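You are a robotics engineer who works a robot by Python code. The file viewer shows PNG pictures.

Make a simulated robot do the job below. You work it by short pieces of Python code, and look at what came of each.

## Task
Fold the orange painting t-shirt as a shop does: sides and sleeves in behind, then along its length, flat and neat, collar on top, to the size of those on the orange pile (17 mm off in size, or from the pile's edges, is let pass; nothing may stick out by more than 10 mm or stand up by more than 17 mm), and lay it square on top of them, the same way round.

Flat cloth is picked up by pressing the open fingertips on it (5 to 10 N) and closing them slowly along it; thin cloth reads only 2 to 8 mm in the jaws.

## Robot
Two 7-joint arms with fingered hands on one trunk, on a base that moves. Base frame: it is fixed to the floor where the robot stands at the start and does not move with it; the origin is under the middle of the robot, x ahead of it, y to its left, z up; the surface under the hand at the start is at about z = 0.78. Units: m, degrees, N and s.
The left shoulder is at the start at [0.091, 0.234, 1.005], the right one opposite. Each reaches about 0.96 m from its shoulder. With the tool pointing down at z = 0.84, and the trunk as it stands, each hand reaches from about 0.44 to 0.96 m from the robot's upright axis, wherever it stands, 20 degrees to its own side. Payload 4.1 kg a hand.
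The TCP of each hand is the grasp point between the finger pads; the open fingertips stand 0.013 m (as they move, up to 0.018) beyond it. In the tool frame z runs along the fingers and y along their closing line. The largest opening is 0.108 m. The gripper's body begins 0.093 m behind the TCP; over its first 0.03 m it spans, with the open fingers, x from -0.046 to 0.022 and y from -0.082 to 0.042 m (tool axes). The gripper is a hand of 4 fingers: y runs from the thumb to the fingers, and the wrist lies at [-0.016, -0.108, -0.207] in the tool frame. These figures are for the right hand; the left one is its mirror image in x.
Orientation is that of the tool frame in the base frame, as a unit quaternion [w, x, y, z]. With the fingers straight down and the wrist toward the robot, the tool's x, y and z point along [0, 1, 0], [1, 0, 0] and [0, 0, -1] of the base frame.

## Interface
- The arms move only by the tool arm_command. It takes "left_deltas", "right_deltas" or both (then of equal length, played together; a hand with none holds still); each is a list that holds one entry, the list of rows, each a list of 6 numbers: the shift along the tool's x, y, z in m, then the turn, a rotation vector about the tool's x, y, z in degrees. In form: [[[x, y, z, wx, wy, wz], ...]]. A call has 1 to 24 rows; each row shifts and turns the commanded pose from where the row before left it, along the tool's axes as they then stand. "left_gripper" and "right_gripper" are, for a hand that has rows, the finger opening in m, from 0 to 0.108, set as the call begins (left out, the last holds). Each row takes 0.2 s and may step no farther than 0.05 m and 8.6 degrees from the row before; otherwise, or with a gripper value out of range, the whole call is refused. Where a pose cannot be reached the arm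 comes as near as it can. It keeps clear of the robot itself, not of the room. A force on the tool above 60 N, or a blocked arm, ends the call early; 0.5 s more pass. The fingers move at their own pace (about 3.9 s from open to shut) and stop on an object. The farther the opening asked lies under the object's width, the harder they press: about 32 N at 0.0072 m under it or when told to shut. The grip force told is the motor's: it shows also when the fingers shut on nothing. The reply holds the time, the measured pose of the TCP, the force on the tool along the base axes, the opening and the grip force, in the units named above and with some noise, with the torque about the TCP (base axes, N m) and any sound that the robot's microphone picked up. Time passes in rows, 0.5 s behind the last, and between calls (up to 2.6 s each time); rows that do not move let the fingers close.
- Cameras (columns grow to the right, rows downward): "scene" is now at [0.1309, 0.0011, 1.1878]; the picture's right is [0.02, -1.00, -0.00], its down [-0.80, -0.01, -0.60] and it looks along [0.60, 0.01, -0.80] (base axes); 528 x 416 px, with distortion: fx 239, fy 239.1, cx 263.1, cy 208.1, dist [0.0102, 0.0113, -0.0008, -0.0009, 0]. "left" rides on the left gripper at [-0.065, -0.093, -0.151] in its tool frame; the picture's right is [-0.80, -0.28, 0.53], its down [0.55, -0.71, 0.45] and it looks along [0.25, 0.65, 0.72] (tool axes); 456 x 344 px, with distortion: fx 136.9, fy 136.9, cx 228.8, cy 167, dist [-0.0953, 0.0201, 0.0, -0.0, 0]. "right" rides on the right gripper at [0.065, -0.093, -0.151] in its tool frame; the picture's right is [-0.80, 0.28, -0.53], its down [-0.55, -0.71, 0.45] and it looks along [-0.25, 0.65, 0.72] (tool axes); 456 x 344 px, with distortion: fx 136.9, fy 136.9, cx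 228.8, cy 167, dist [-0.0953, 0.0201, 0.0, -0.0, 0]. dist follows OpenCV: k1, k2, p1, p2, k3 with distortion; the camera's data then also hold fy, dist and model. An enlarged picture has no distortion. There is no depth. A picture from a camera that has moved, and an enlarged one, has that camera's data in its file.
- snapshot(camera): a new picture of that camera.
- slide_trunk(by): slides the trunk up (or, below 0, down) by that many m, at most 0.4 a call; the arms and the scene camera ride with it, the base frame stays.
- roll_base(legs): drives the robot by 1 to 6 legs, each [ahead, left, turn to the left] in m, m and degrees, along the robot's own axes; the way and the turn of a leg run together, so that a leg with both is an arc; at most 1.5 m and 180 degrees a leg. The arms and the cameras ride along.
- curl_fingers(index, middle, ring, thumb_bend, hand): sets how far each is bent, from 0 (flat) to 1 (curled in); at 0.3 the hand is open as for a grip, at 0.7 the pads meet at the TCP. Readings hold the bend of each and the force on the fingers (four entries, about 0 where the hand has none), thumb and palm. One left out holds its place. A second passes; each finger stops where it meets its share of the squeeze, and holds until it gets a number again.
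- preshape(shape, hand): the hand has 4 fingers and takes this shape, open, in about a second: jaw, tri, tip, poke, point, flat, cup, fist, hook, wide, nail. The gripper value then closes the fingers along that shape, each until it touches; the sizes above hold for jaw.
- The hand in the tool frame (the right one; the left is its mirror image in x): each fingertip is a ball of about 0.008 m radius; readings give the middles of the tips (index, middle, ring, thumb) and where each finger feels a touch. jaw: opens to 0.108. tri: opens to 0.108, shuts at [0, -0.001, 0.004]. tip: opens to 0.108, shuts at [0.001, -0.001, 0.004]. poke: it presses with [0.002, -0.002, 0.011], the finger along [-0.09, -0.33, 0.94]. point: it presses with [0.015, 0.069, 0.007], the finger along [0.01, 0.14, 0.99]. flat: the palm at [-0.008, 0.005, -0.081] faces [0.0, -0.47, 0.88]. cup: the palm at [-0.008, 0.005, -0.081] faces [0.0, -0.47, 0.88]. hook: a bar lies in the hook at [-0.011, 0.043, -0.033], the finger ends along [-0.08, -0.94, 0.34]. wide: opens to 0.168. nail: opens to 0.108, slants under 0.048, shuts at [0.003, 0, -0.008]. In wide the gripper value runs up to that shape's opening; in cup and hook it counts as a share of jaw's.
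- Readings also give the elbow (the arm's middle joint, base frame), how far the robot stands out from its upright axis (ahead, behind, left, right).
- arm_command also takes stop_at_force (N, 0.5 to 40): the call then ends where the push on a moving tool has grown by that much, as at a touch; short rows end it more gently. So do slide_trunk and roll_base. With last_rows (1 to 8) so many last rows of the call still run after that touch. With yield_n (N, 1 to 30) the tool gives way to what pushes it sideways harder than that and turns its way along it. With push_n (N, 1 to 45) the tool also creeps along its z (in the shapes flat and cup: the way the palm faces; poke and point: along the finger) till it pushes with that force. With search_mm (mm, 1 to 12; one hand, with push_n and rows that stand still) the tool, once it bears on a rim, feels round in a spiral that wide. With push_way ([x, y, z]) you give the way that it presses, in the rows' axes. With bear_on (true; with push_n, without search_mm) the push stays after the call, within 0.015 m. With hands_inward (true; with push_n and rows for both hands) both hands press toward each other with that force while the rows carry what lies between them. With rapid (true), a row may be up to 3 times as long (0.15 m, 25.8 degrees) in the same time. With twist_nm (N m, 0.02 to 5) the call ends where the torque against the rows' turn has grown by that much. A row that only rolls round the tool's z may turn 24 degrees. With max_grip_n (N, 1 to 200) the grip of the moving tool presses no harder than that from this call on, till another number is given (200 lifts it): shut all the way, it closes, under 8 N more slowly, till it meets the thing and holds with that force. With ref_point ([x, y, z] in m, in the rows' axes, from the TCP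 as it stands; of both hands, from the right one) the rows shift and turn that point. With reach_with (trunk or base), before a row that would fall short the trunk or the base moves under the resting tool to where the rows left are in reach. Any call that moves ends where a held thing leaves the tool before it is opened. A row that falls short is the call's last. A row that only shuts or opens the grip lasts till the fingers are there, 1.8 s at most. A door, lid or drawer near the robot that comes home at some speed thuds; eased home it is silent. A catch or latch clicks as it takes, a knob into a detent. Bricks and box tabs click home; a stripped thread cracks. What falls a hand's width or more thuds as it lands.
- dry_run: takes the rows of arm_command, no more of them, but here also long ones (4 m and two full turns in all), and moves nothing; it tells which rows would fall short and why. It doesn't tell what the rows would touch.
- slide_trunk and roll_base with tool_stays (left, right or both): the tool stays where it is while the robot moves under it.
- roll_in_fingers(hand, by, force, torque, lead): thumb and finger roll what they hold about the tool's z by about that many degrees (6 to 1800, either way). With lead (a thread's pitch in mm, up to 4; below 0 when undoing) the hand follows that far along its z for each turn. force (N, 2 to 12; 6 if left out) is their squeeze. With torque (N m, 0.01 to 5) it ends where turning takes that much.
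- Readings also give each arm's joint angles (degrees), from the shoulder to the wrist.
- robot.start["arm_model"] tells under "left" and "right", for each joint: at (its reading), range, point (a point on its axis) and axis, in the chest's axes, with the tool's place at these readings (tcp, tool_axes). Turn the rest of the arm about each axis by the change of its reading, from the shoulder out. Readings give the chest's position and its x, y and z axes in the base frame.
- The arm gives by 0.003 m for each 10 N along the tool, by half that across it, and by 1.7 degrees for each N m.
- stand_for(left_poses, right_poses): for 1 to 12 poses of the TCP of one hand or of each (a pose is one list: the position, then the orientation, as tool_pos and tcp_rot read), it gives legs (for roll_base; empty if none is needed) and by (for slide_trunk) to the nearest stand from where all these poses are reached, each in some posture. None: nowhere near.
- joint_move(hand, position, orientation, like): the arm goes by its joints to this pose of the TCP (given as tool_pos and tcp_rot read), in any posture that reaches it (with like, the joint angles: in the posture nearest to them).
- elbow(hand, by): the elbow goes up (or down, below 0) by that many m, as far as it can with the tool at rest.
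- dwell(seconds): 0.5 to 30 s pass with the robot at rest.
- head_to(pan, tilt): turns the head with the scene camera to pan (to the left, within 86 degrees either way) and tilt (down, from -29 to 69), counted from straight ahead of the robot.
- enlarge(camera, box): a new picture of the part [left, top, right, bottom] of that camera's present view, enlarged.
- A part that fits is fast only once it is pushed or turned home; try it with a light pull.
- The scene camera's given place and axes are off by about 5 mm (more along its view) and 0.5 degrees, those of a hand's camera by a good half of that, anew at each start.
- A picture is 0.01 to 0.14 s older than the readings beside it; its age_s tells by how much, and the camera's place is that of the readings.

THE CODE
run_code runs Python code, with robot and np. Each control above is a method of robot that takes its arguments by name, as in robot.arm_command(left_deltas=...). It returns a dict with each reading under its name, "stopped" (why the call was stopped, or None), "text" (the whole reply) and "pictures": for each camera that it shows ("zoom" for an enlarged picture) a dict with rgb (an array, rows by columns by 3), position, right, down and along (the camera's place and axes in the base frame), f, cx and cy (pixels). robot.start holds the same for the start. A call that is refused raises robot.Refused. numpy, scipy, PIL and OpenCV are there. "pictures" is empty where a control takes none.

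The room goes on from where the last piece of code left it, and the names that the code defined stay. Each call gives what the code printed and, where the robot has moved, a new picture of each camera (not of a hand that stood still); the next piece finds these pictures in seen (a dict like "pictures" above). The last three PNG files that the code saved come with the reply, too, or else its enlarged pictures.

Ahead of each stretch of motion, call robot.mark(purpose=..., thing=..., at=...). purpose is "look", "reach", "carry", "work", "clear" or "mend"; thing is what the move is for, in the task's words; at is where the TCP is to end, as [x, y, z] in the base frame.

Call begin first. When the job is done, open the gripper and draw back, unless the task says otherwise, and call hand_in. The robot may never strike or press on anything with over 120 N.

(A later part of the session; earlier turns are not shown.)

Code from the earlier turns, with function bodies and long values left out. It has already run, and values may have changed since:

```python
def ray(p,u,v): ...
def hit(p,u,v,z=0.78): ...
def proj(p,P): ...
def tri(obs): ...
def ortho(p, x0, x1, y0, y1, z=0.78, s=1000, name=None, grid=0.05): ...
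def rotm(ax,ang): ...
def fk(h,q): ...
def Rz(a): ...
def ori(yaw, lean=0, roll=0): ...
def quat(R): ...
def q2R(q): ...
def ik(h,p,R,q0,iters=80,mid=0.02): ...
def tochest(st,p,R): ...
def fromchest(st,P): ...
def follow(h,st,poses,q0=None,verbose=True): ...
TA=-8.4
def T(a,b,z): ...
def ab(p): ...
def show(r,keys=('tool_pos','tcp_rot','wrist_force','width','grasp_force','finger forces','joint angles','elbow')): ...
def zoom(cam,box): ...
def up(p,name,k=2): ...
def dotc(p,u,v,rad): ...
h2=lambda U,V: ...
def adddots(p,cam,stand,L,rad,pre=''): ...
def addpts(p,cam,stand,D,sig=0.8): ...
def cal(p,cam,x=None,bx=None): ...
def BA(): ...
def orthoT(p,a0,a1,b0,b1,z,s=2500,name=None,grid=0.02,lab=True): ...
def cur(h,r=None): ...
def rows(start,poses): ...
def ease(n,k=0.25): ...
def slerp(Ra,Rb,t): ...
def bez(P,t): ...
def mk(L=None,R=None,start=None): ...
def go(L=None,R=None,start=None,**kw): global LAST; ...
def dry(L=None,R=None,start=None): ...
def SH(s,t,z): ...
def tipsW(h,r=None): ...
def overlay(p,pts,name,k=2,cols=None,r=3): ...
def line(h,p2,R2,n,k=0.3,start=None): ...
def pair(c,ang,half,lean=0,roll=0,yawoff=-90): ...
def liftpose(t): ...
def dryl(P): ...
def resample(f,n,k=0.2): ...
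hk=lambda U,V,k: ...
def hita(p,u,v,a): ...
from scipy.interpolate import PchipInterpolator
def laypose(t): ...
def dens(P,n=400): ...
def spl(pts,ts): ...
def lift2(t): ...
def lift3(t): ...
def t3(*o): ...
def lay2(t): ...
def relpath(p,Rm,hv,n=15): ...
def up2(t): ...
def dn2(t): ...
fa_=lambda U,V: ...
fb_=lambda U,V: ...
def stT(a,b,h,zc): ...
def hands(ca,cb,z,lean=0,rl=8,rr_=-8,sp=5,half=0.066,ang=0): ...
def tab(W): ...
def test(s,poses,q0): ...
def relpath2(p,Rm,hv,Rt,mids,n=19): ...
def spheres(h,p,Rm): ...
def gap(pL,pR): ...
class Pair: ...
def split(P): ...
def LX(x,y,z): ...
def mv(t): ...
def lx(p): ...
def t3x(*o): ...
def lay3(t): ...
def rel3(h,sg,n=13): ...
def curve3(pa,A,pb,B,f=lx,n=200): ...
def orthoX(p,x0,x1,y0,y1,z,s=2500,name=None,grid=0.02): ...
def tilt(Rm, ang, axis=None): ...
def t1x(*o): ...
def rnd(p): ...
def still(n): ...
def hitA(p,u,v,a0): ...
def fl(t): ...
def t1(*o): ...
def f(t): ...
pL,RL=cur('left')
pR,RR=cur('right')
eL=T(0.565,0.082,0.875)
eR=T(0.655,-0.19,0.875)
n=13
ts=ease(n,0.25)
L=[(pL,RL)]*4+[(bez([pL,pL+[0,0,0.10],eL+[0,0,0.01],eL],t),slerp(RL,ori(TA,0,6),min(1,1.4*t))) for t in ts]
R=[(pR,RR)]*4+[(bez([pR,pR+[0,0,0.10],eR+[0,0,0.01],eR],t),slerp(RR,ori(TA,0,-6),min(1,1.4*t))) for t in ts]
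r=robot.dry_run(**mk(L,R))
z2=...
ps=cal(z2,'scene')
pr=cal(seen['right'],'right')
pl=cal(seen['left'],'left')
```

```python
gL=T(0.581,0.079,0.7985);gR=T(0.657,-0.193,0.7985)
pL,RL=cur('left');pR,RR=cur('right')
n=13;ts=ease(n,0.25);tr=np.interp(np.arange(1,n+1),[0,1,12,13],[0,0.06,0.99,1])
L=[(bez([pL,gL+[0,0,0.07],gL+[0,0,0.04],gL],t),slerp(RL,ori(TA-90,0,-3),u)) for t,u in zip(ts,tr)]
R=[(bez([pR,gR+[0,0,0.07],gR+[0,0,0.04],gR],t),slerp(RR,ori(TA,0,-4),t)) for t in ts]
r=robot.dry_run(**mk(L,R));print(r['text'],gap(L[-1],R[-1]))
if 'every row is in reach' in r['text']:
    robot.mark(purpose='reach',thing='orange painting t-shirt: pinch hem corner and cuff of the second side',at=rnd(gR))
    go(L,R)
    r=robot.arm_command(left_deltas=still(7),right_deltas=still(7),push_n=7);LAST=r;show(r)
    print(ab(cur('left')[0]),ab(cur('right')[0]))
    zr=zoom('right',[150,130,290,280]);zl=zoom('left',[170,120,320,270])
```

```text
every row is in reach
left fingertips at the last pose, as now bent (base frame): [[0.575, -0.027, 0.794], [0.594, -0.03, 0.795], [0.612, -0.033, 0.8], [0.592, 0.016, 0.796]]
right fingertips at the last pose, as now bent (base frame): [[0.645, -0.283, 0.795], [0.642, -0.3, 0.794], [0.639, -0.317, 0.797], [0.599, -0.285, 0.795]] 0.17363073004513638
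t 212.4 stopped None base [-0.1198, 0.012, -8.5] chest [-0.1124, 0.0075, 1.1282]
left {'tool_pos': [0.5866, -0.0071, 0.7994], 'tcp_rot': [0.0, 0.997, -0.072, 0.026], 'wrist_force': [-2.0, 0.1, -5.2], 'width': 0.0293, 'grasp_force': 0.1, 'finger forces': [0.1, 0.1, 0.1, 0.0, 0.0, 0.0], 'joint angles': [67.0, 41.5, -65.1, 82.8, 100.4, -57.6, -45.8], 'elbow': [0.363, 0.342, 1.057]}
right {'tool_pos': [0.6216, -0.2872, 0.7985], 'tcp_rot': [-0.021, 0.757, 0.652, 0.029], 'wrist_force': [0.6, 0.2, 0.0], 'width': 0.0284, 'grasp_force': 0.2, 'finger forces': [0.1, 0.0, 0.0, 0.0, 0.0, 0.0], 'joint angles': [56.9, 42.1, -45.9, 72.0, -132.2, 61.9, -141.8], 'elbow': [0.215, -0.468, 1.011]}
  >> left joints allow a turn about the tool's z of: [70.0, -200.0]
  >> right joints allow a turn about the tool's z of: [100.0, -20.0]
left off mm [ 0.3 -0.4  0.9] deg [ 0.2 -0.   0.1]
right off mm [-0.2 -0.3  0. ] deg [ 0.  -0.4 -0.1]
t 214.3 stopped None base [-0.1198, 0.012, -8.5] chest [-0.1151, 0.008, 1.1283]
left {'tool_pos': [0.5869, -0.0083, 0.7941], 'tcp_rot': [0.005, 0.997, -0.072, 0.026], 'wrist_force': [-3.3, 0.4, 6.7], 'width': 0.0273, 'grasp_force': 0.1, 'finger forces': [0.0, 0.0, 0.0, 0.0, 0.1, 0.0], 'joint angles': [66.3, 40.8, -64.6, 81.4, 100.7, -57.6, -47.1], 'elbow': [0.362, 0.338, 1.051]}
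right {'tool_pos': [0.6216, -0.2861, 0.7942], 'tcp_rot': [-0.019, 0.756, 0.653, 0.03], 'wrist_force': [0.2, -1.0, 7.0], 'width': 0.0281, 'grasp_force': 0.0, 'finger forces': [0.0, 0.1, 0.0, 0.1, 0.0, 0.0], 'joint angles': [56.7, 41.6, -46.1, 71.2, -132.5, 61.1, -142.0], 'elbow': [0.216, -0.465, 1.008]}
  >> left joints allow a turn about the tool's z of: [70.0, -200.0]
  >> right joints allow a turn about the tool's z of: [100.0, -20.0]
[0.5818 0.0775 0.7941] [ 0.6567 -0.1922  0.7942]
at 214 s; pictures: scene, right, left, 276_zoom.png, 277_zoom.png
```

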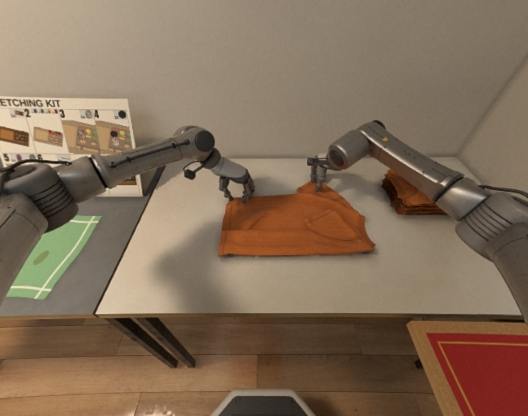

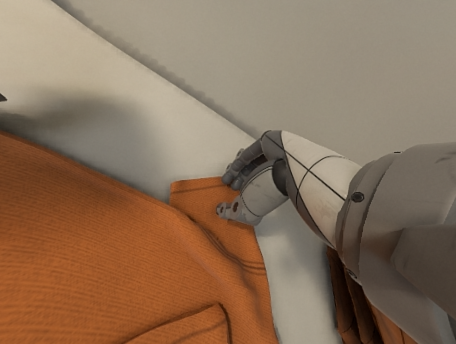

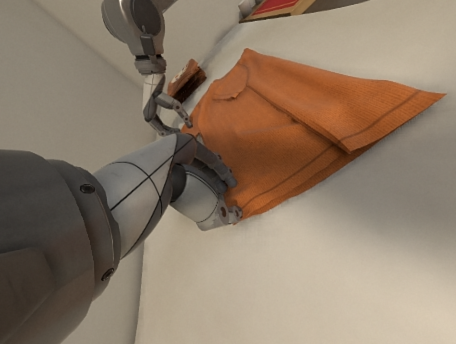

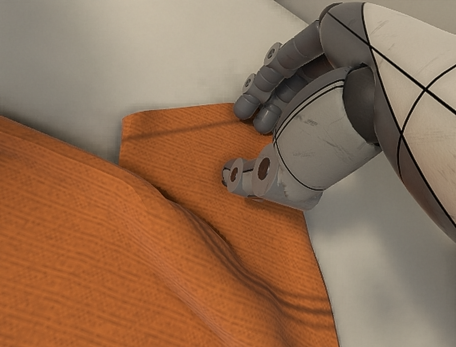

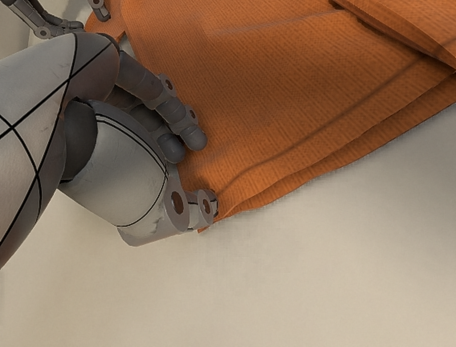

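```python
r=robot.arm_command(left_deltas=still(8),right_deltas=still(8),left_gripper=0,right_gripper=0,push_n=7,max_grip_n=10);LAST=r;show(r)
print(ab(cur('left')[0]),ab(cur('right')[0]))
zr=zoom('right',[150,130,290,280]);zl=zoom('left',[170,120,320,270]);z2=zoom('scene',[200,150,400,280])
```

```text
t 218.0 stopped None base [-0.1198, 0.012, -8.5] chest [-0.115, 0.0079, 1.1283]
left {'tool_pos': [0.5876, -0.0086, 0.7942], 'tcp_rot': [0.003, 0.997, -0.072, 0.027], 'wrist_force': [-3.5, 0.0, 6.6], 'width': 0.0, 'grasp_force': 9.8, 'finger forces': [0.0, 0.0, 0.0, 0.1, 0.1, 0.0], 'joint angles': [66.4, 40.7, -64.7, 81.4, 100.4, -57.6, -46.9], 'elbow': [0.362, 0.338, 1.052]}
right {'tool_pos': [0.6211, -0.2861, 0.7948], 'tcp_rot': [-0.022, 0.756, 0.653, 0.028], 'wrist_force': [0.6, -0.4, 7.5], 'width': 0.0, 'grasp_force': 10.2, 'finger forces': [0.1, 0.0, 0.1, 0.0, 0.0, 0.0], 'joint angles': [56.9, 41.6, -46.2, 71.0, -132.0, 61.4, -142.3], 'elbow': [0.216, -0.465, 1.009]}
  >> left joints allow a turn about the tool's z of: [70.0, -200.0]
  >> right joints allow a turn about the tool's z of: [100.0, -20.0]
[0.5826 0.0773 0.7942] [ 0.6562 -0.1923  0.7948]
at 219 s; pictures: scene, right, left, 280_zoom.png, 281_zoom.png, 282_zoom.png
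```

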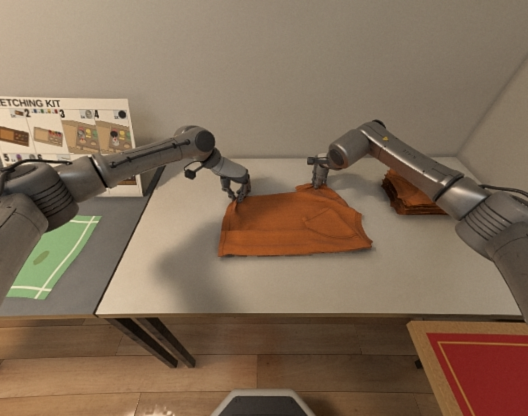

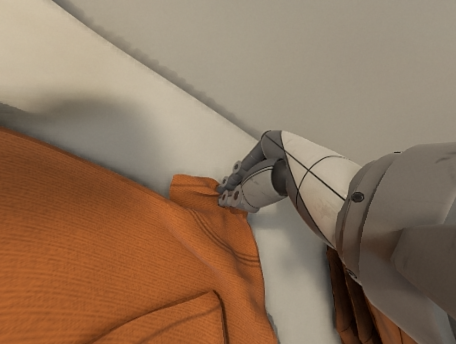

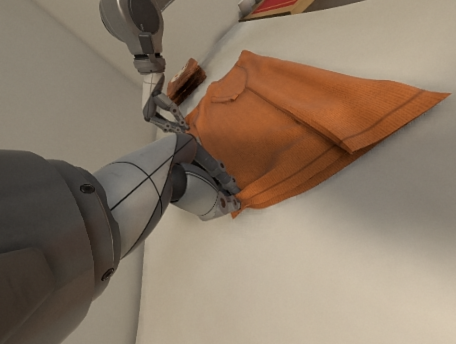

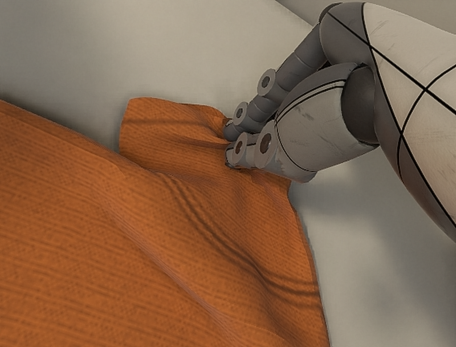

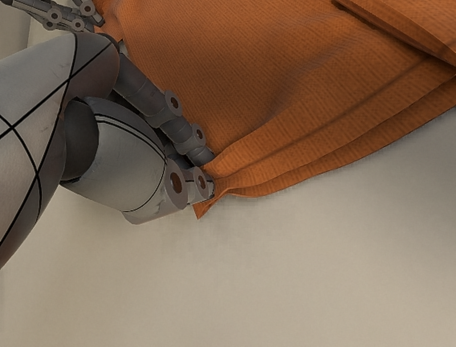

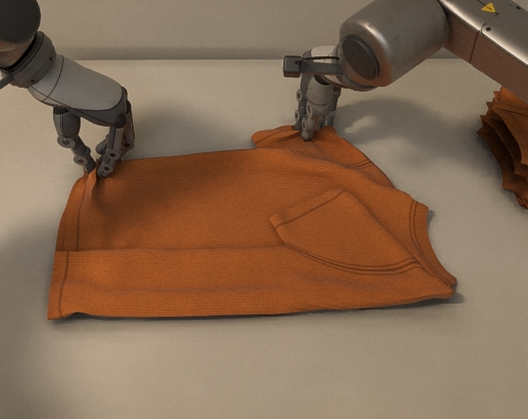

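```python
ps=cal(z2,'scene')
orthoT(ps,0.34,0.74,-0.37,0.16,0.785,s=1950,name='/tmp/c.png')
```

```text
at 219 s; pictures: c.png
```

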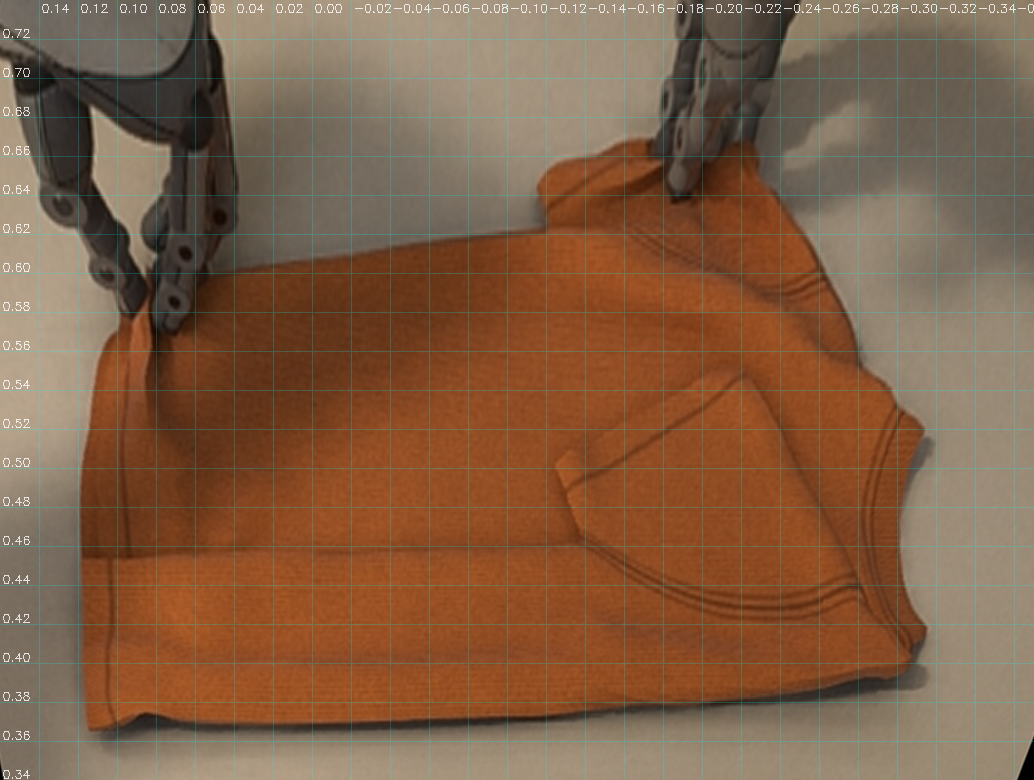

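```python
kR=np.array([[0.6562,-0.1923,0.796],[0.643,-0.197,0.835],[0.603,-0.204,0.885],[0.552,-0.209,0.918],[0.502,-0.21,0.897],[0.465,-0.21,0.85],[0.447,-0.21,0.818]])
kL=np.array([[0.5826,0.0773,0.796],[0.574,0.075,0.818],[0.557,0.072,0.838],[0.535,0.069,0.85],[0.517,0.068,0.843],[0.503,0.068,0.828],[0.496,0.068,0.814]])
u=np.linspace(0,1,7);iR=PchipInterpolator(u,kR);iL=PchipInterpolator(u,kL)
def fa(t): return (T(*iL(t)),ori(TA-90,0,-3-27*t)),(T(*iR(t)),ori(TA,-25*t,-4))
P1=[fa(t) for t in 0.5*ease(8,0.3)];P2=[fa(t) for t in 0.5+0.5*ease(8,0.3)]
r=robot.dry_run(**mk([p[0] for p in P1+P2],[p[1] for p in P1+P2]));print(r['text'])
if 'every row is in reach' in r['text']:
    robot.mark(purpose='work',thing='orange painting t-shirt: fold the second side and sleeve onto its back',at=rnd(P2[-1][1][0]))
    go([p[0] for p in P1],[p[1] for p in P1])
    z2=zoom('scene',[200,140,400,280])
```

```text
right hand would fall short: row 14, 15 (row 14: joint 5 at its end (1 is at the shoulder); short by 0.004 m and 1.0 degrees; another posture of the arm reaches the last pose; with reach_with the robot looks for a place from which the rows are in reach)
left fingertips at the last pose, as now bent (base frame): [[0.495, -0.008, 0.798], [0.511, -0.01, 0.807], [0.524, -0.007, 0.82], [0.504, 0.007, 0.803]]
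right fingertips at the last pose, as now bent (base frame): [[0.417, -0.264, 0.812], [0.414, -0.283, 0.811], [0.409, -0.3, 0.813], [0.405, -0.271, 0.806]]
at 221 s; pictures: scene
```

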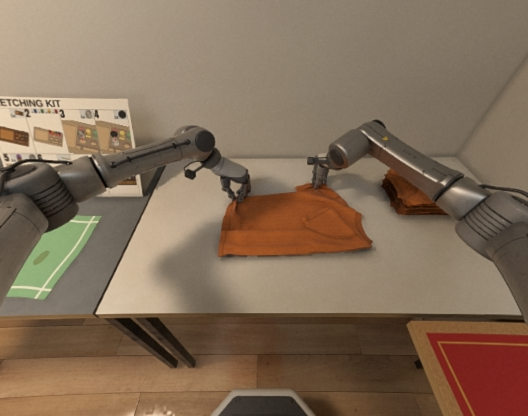

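```python
def fa(t): return (T(*iL(t)),ori(TA-90,0,-3-27*t)),(T(*iR(t)),ori(TA-10*t,-12*t,-4))
P1=[fa(t) for t in 0.5*ease(8,0.3)];P2=[fa(t) for t in 0.5+0.5*ease(8,0.3)]
r=robot.dry_run(**mk([p[0] for p in P1+P2],[p[1] for p in P1+P2]));print(r['text'])
if 'every row is in reach' in r['text']:
    robot.mark(purpose='work',thing='orange painting t-shirt: fold the second side and sleeve onto its back',at=rnd(P2[-1][1][0]))
    go([p[0] for p in P1],[p[1] for p in P1])
    z2=zoom('scene',[200,140,400,280])
```

```text
every row is in reach
left fingertips at the last pose, as now bent (base frame): [[0.495, -0.008, 0.798], [0.511, -0.01, 0.807], [0.524, -0.007, 0.82], [0.504, 0.007, 0.803]]
right fingertips at the last pose, as now bent (base frame): [[0.418, -0.265, 0.811], [0.412, -0.283, 0.81], [0.404, -0.299, 0.813], [0.404, -0.269, 0.807]]
t 223.3 stopped None base [-0.1197, 0.012, -8.5] chest [-0.113, 0.0076, 1.1283]
left {'tool_pos': [0.5394, -0.0089, 0.8431], 'tcp_rot': [0.008, 0.987, -0.075, 0.144], 'wrist_force': [-0.6, 0.5, -7.0], 'width': 0.0, 'grasp_force': 9.6, 'finger forces': [0.0, 0.0, 0.1, 0.0, 0.0, 0.0], 'joint angles': [64.2, 51.3, -66.7, 108.5, 78.9, -48.1, -27.7], 'elbow': [0.339, 0.404, 1.069]}
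right {'tool_pos': [0.5162, -0.2875, 0.9151], 'tcp_rot': [0.019, 0.783, 0.619, 0.06], 'wrist_force': [-0.1, 0.7, 1.2], 'width': 0.0, 'grasp_force': 10.4, 'finger forces': [0.0, 0.1, 0.1, 0.0, 0.0, 0.0], 'joint angles': [56.5, 56.8, -41.6, 105.4, -133.6, 79.1, -121.3], 'elbow': [0.164, -0.537, 1.062]}
  >> left joints allow a turn about the tool's z of: [180.0, -160.0]
  >> right joints allow a turn about the tool's z of: [310.0, -40.0]
left off mm [ 0.1  1.  -6.9] deg [ 0.3 -0.1 -0.2]
right off mm [ 0.7 -0.1 -2.9] deg [ 0.1  0.  -0.1]
at 224 s; pictures: scene, right, left, 288_zoom.png
```

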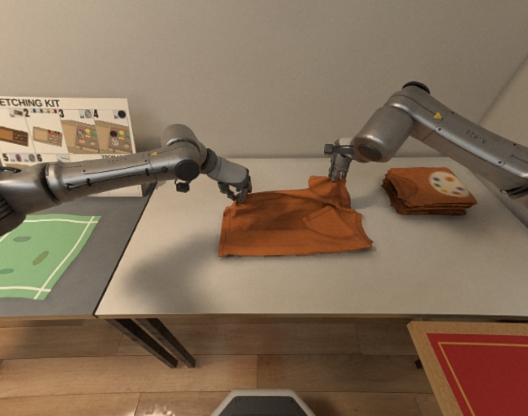

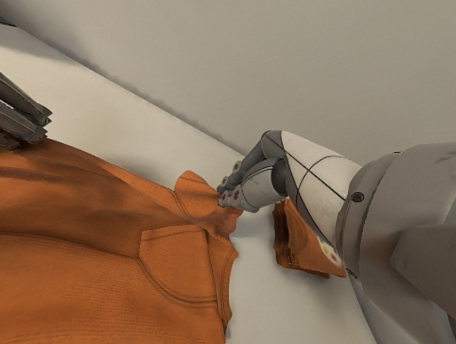

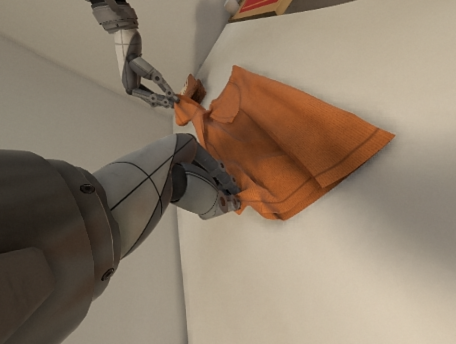

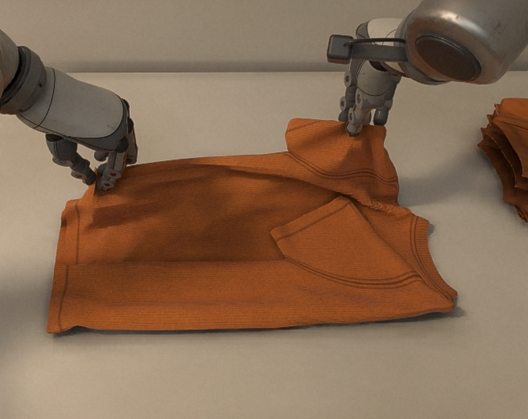

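```python
zl=cal(zoom('left',[165,70,330,240]),'left');zr=cal(zoom('right',[60,140,270,310]),'right');zs=cal(zoom('scene',[210,165,385,265]),'scene')
up(zl,'/tmp/a.png');up(zr,'/tmp/b.png');up(zs,'/tmp/c.png')
```

```text
at 224 s; pictures: a.png, b.png, c.png
```

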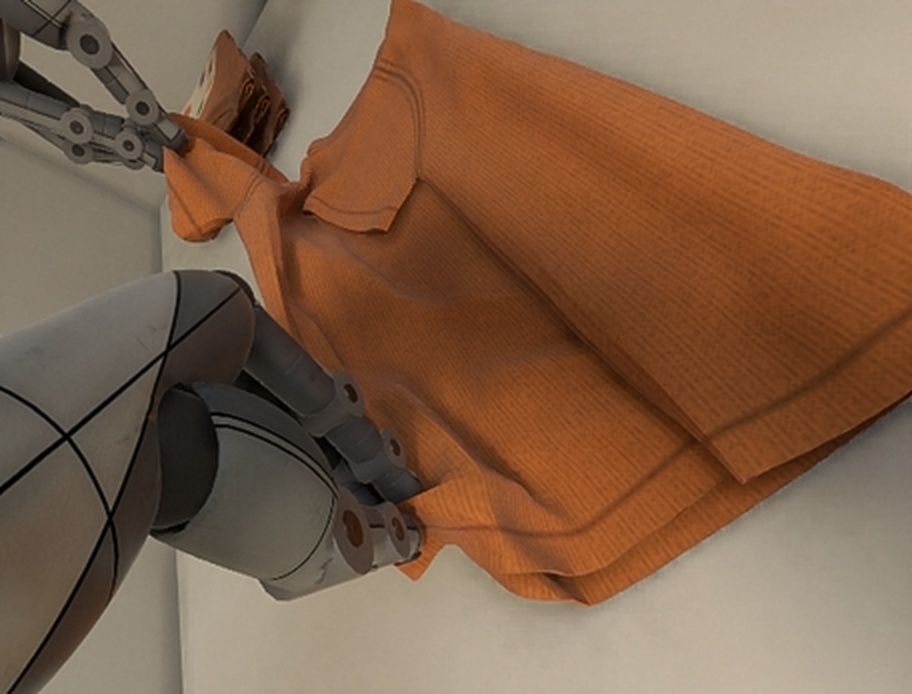

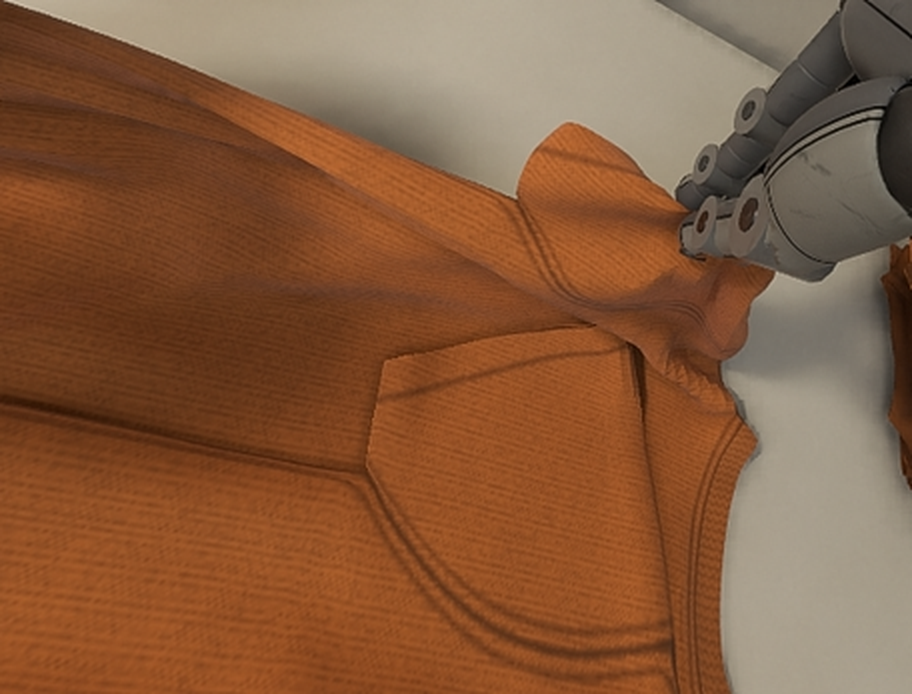

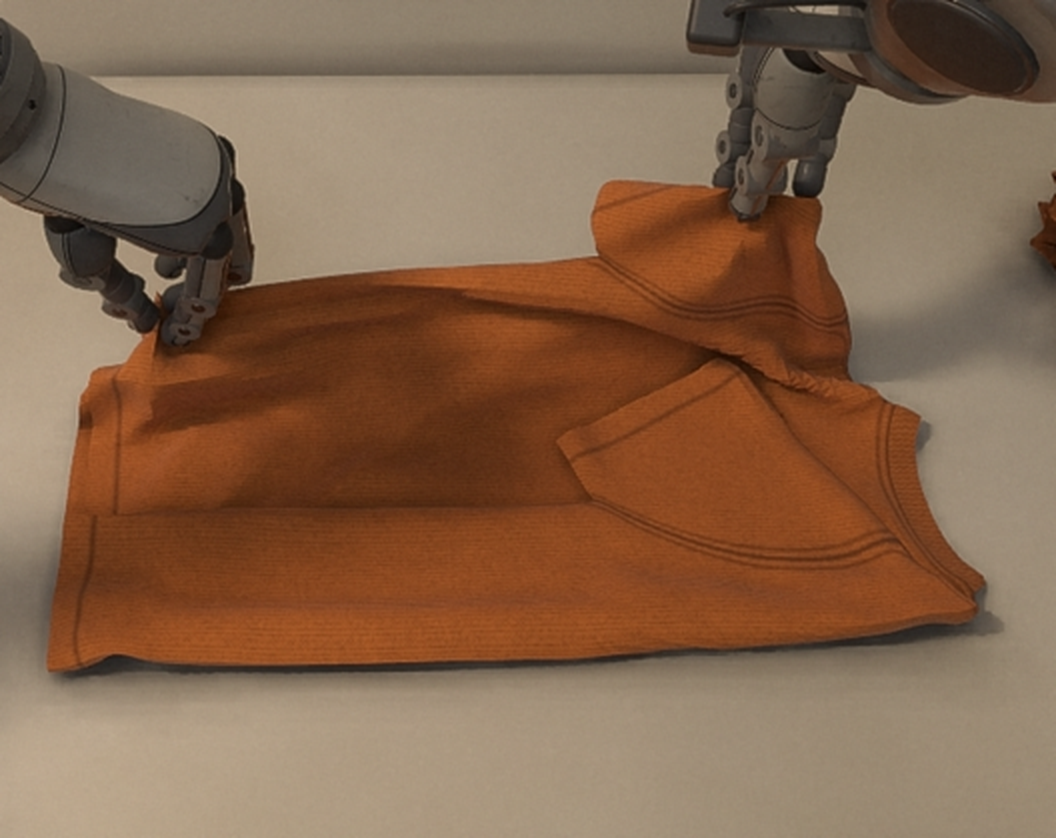

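```python
aL=ab(cur('left')[0]);aR=ab(cur('right')[0])
kR=np.array([aR,[0.537,-0.211,0.937],[0.505,-0.212,0.936],[0.47,-0.212,0.90],[0.450,-0.211,0.86],[0.444,-0.21,0.828]])
kL=np.array([aL,[0.527,0.069,0.86],[0.511,0.069,0.858],[0.498,0.069,0.845],[0.491,0.069,0.83],[0.489,0.069,0.819]])
u=np.array([0,0.15,0.33,0.6,0.83,1]);iR=PchipInterpolator(u,kR);iL=PchipInterpolator(u,kL)
def fb(t): s=0.5+0.5*t;return (T(*iL(t)),ori(TA-90,0,-3-27*s)),(T(*iR(t)),ori(TA-10*s,-12*s,-4))
P2=[fb(t) for t in ease(11,0.25)]
r=robot.dry_run(**mk([p[0] for p in P2],[p[1] for p in P2]));print(r['text'])
if 'every row is in reach' in r['text']:
    go([p[0] for p in P2],[p[1] for p in P2])
    z2=zoom('scene',[205,160,385,280]);zl=cal(zoom('left',[165,70,370,260]),'left');zr=cal(zoom('right',[0,100,280,310]),'right')
```

```text
every row is in reach
left fingertips at the last pose, as now bent (base frame): [[0.488, -0.008, 0.81], [0.504, -0.01, 0.82], [0.517, -0.006, 0.832], [0.496, 0.007, 0.815]]
right fingertips at the last pose, as now bent (base frame): [[0.414, -0.265, 0.825], [0.408, -0.283, 0.823], [0.401, -0.299, 0.826], [0.401, -0.269, 0.821]]
t 227.2 stopped None base [-0.1198, 0.012, -8.5] chest [-0.1139, 0.0078, 1.1283]
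left {'tool_pos': [0.4935, -0.0035, 0.819], 'tcp_rot': [0.022, 0.964, -0.067, 0.258], 'wrist_force': [-3.4, 0.3, -5.8], 'width': 0.0, 'grasp_force': 10.6, 'finger forces': [0.0, 0.0, 0.0, 0.0, 0.1, 0.1], 'joint angles': [51.9, 53.5, -67.4, 122.3, 45.5, -44.2, -13.3], 'elbow': [0.3, 0.44, 1.014]}
right {'tool_pos': [0.4089, -0.2728, 0.8276], 'tcp_rot': [0.065, 0.804, 0.584, 0.087], 'wrist_force': [0.4, 0.1, -0.2], 'width': 0.0, 'grasp_force': 9.9, 'finger forces': [0.0, 0.0, 0.1, 0.0, 0.0, 0.1], 'joint angles': [43.6, 59.0, -46.8, 128.5, -154.0, 86.1, -101.1], 'elbow': [0.11, -0.555, 1.011]}
  >> left joints allow a turn about the tool's z of: [240.0, -130.0]
  >> right joints allow a turn about the tool's z of: [300.0, -60.0]
left off mm [-0.3 -0.3  0. ] deg [-0.4  0.1  0.3]
right off mm [ 0.3 -0.2 -0.4] deg [-0.2  0.2 -0.1]
at 228 s; pictures: scene, right, left, 295_zoom.png, 296_zoom.png, 297_zoom.png
```

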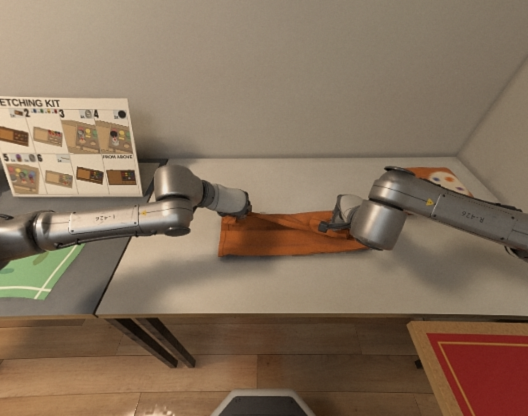

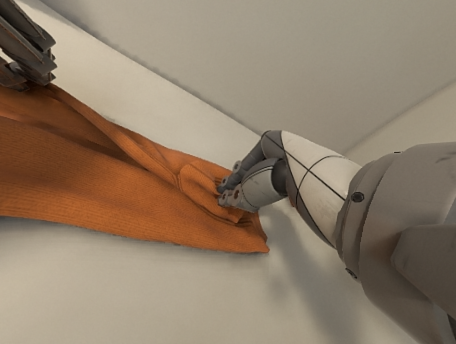

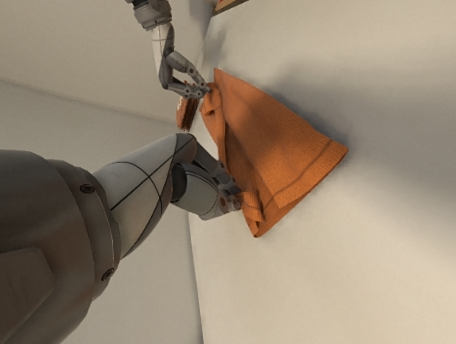

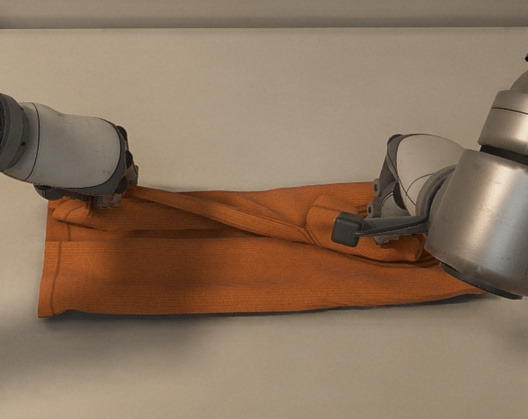

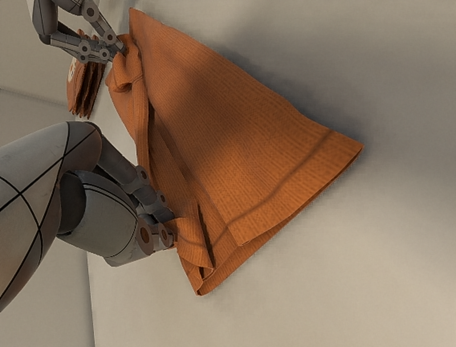

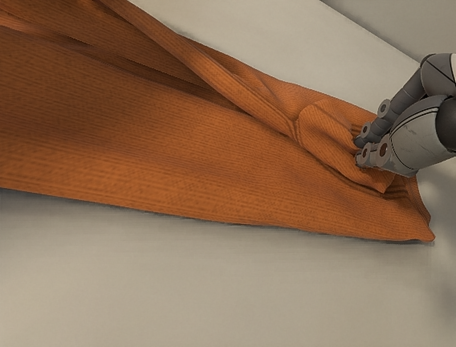

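```python
zl=cal(zoom('left',[195,160,305,250]),'left');zr=cal(zoom('right',[130,135,280,265]),'right');zs=cal(zoom('scene',[210,180,365,265]),'scene')
up(zl,'/tmp/a.png');up(zr,'/tmp/b.png');up(zs,'/tmp/c.png')
```

```text
at 231 s; pictures: a.png, b.png, c.png
```

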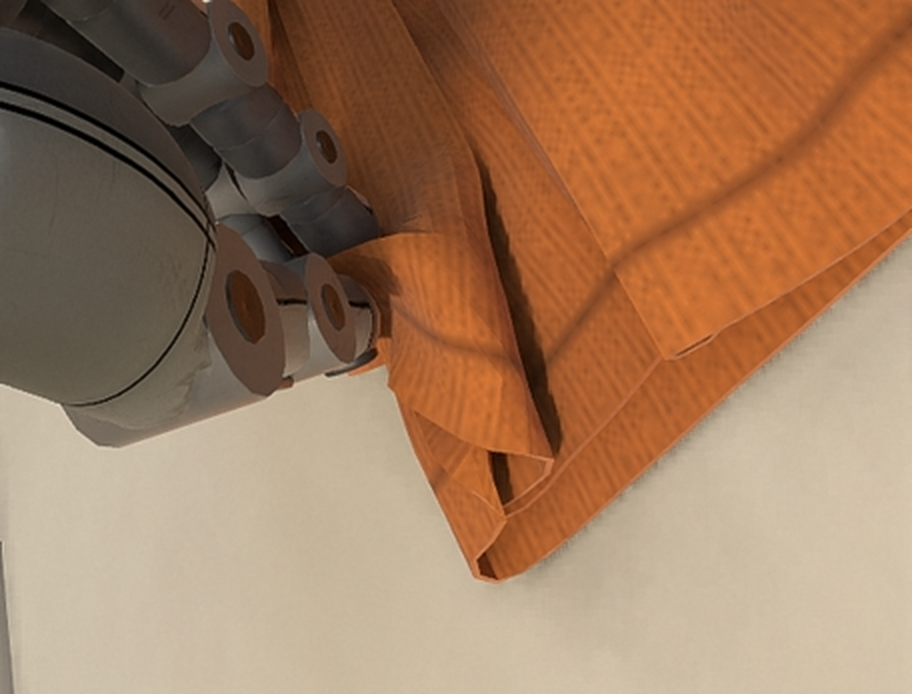

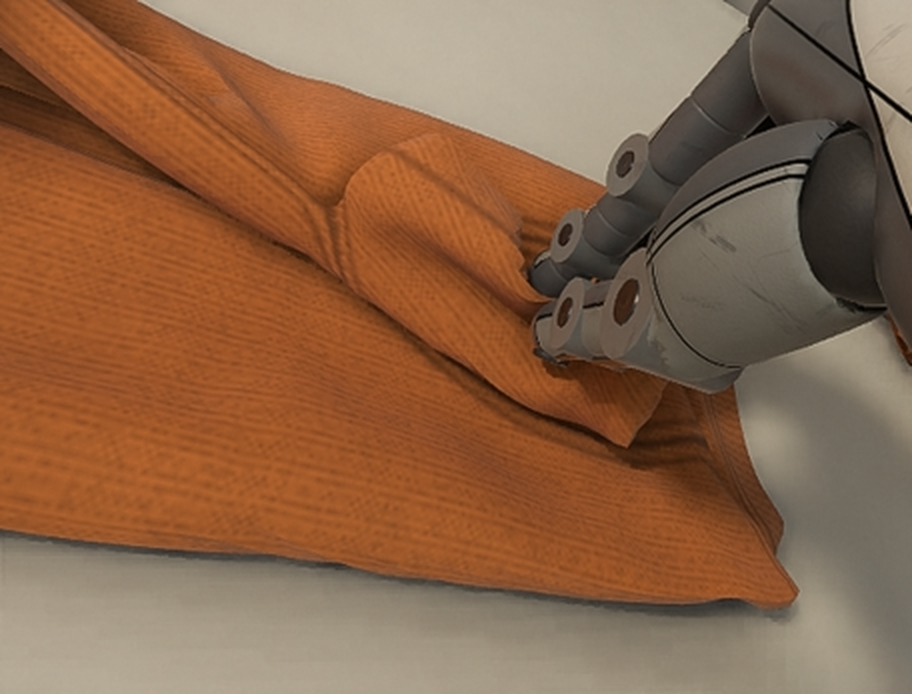

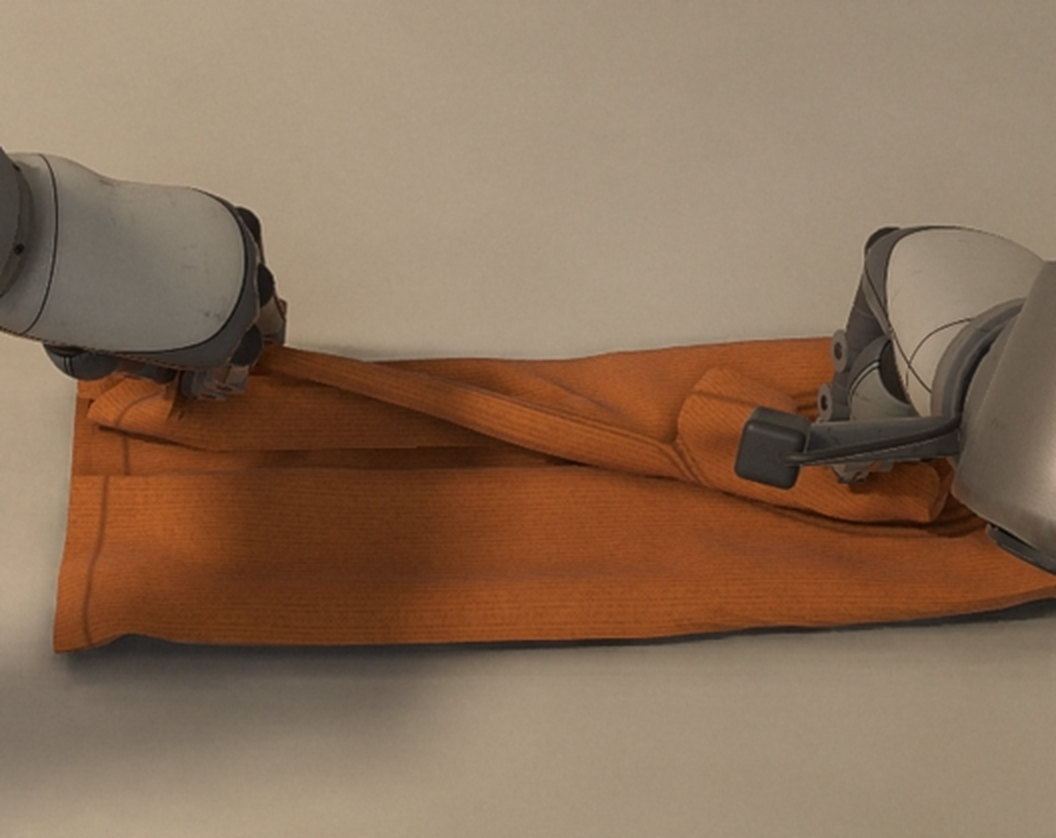

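```python
orthoT(zs,0.34,0.60,-0.33,0.15,0.792,s=2150,name='/tmp/c.png')
prr=cal(seen['right'],'right')
orthoT(prr,0.34,0.60,-0.35,0.13,0.792,s=2150,name='/tmp/b.png')
pll=cal(seen['left'],'left')
print('outer hem crease',t3((zl,490,578),(zs,78,398)),'inner S',t3((zl,553,462),(zs,88,424)),'B flap corner',t3((zl,672,358),(zs,74,476)))
print('armpit',t3((zr,338,208),(zs,676,441)),'sleeve S corner',t3((zr,628,446),(zs,930,521)),'cuff low',t3((zr,432,133),(zs,716,367)))
```

```text
outer hem crease (array([0.4974, 0.1227, 0.7917]), array([4.5, 4.5])) inner S (array([0.4788, 0.1145, 0.7904]), array([0.7, 0.7])) B flap corner (array([0.4449, 0.1154, 0.7958]), array([0., 0.]))
armpit (array([ 0.4672, -0.1417,  0.7944]), array([1.1, 1.1])) sleeve S corner (array([ 0.4163, -0.2366,  0.8062]), array([1.4, 1.4])) cuff low (array([ 0.4776, -0.1553,  0.8291]), array([0.2, 0.2]))
at 231 s; pictures: c.png, b.png
```

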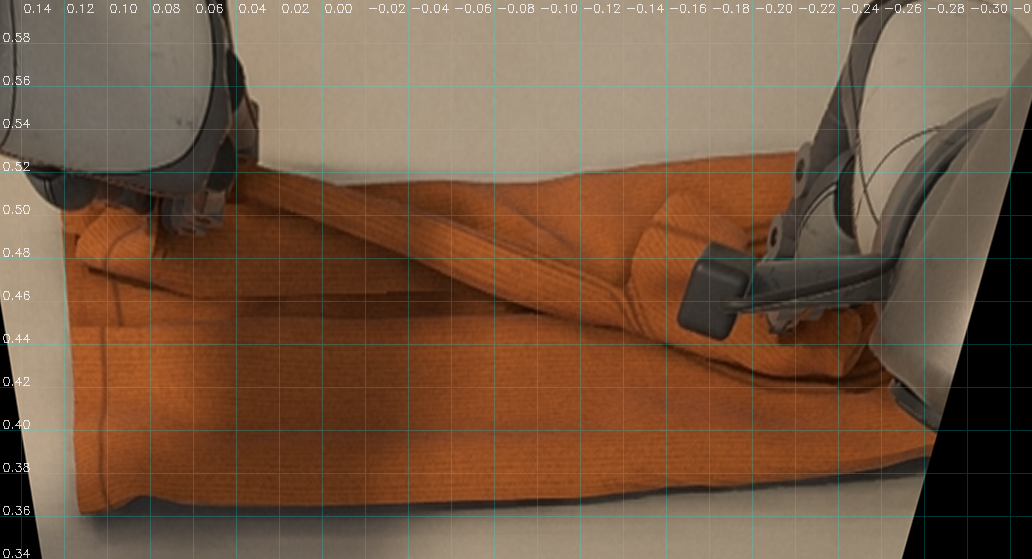

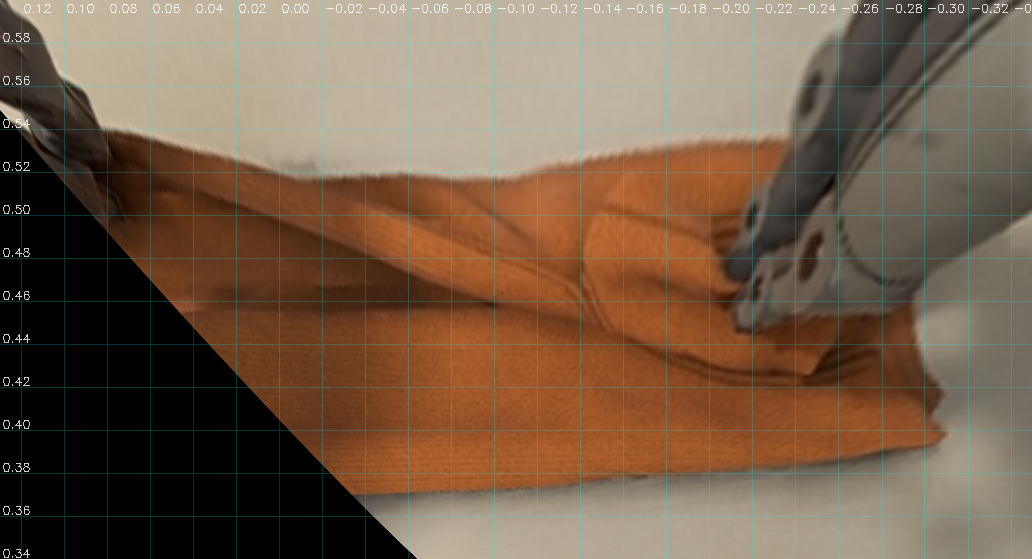

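```python
aL=ab(cur('left')[0]);aR=ab(cur('right')[0])
kR=np.array([aR,[0.463,-0.21,0.875],[0.503,-0.21,0.912],[0.500,-0.21,0.875],[0.490,-0.21,0.838]])
kL=np.array([aL,[0.502,0.069,0.845],[0.521,0.069,0.858],[0.512,0.069,0.843],[0.501,0.069,0.828]])
u=np.array([0,0.25,0.5,0.75,1]);iR=PchipInterpolator(u,kR);iL=PchipInterpolator(u,kL)
def fb(t): return (T(*iL(t)),ori(TA-90,0,np.interp(t,[0,0.5,1],[-30,-52,-60]))),(T(*iR(t)),ori(TA-10,np.interp(t,[0,0.5,1],[-12,-22,-24]),-4))
P1=[fb(t) for t in 0.5*ease(7,0.3)];P2=[fb(t) for t in 0.5+0.5*ease(6,0.3)]
r=robot.dry_run(**mk([p[0] for p in P1+P2],[p[1] for p in P1+P2]));print(r['text'])
ST=(LAST['robot x, y, heading'][0],LAST['robot x, y, heading'][1],LAST['robot x, y, heading'][2],LAST['chest position'][2])
QQ=[LAST['left_joint angles'],LAST['right_joint angles']]
test(ST,[P1[3],P1[-1],P2[-1]],QQ)
```

```text
every row is in reach
left fingertips at the last pose, as now bent (base frame): [[0.505, -0.01, 0.818], [0.515, -0.011, 0.834], [0.519, -0.007, 0.851], [0.511, 0.005, 0.825]]
right fingertips at the last pose, as now bent (base frame): [[0.46, -0.272, 0.836], [0.454, -0.29, 0.834], [0.446, -0.305, 0.836], [0.447, -0.276, 0.829]]
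l err 0.000 [ 46.  51. -62. 124.  30. -46. -15.] sh [-0.03  0.23  1.14] elb [0.22 0.48 0.98] wr [0.37 0.18 1.01]
l err 0.000 [ 42.  49. -60. 123.  20. -44. -17.] sh [-0.04  0.23  1.13] elb [0.2  0.47 0.96] wr [0.36 0.18 1.  ]
l err 0.000 [ 32.  46. -59. 122.   3. -40. -17.] sh [-0.04  0.23  1.13] elb [0.16 0.47 0.9 ] wr [0.33 0.18 0.95]
r err 0.000 [  72.   67.  -75.  129. -150.   80.  -82.] sh [-0.03 -0.24  1.14] elb [ 0.23 -0.52  1.15] wr [ 0.3  -0.21  1.05]
r err 0.000 [  79.   67.  -80.  126. -151.   77.  -81.] sh [-0.03 -0.24  1.15] elb [ 0.24 -0.51  1.18] wr [ 0.32 -0.21  1.06]
r err 0.014 [  73.   62.  -86.  127. -162.   80.  -73.] sh [-0.03 -0.24  1.14] elb [ 0.25 -0.5   1.14] wr [ 0.3  -0.21  0.99]
at 231 s; pictures: scene
```

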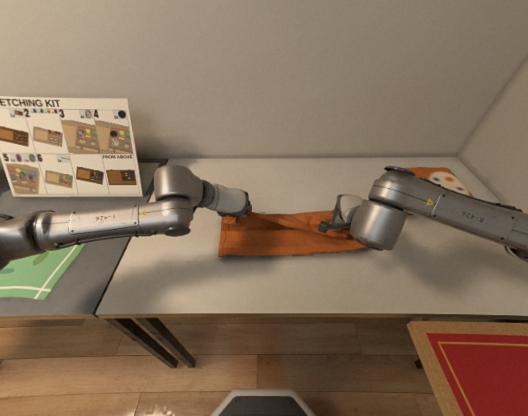

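```python
robot.mark(purpose='mend',thing='orange painting t-shirt: roll the second crease outward to the pile\'s width',at=rnd(P2[-1][1][0]))
go([p[0] for p in P1],[p[1] for p in P1])
zs=cal(zoom('scene',[205,160,385,280]),'scene');zl=cal(zoom('left',[165,70,340,280]),'left');zr=cal(zoom('right',[0,100,290,310]),'right')
up(zl,'/tmp/a.png');up(zr,'/tmp/b.png');up(zs,'/tmp/c.png')
```

```text
t 232.8 stopped None base [-0.1198, 0.012, -8.5] chest [-0.1139, 0.0079, 1.1289]
left {'tool_pos': [0.5258, -0.0072, 0.8583], 'tcp_rot': [0.03, 0.897, -0.067, 0.435], 'wrist_force': [-3.2, -0.5, -4.1], 'width': 0.0, 'grasp_force': 9.9, 'finger forces': [0.1, 0.1, 0.0, 0.0, 0.0, 0.0], 'joint angles': [44.0, 50.9, -62.9, 122.9, 18.8, -42.8, -14.0], 'elbow': [0.277, 0.442, 0.971]}
right {'tool_pos': [0.4668, -0.2808, 0.9118], 'tcp_rot': [0.134, 0.792, 0.578, 0.142], 'wrist_force': [0.3, 0.6, -1.5], 'width': 0.0, 'grasp_force': 10.3, 'finger forces': [0.0, 0.0, 0.1, 0.0, 0.1, 0.1], 'joint angles': [50.2, 59.3, -43.0, 126.6, -155.6, 86.2, -103.8], 'elbow': [0.133, -0.552, 1.042]}
  >> left joints allow a turn about the tool's z of: [240.0, -80.0]
  >> right joints allow a turn about the tool's z of: [300.0, -60.0]
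left off mm [0.3 0.6 0.3] deg [ 0.3  0.2 -0. ]
right off mm [-0.1  0.4 -0.2] deg [ 0.3 -0.2 -0.1]
at 233 s; pictures: scene, right, left, a.png, b.png, c.png
```

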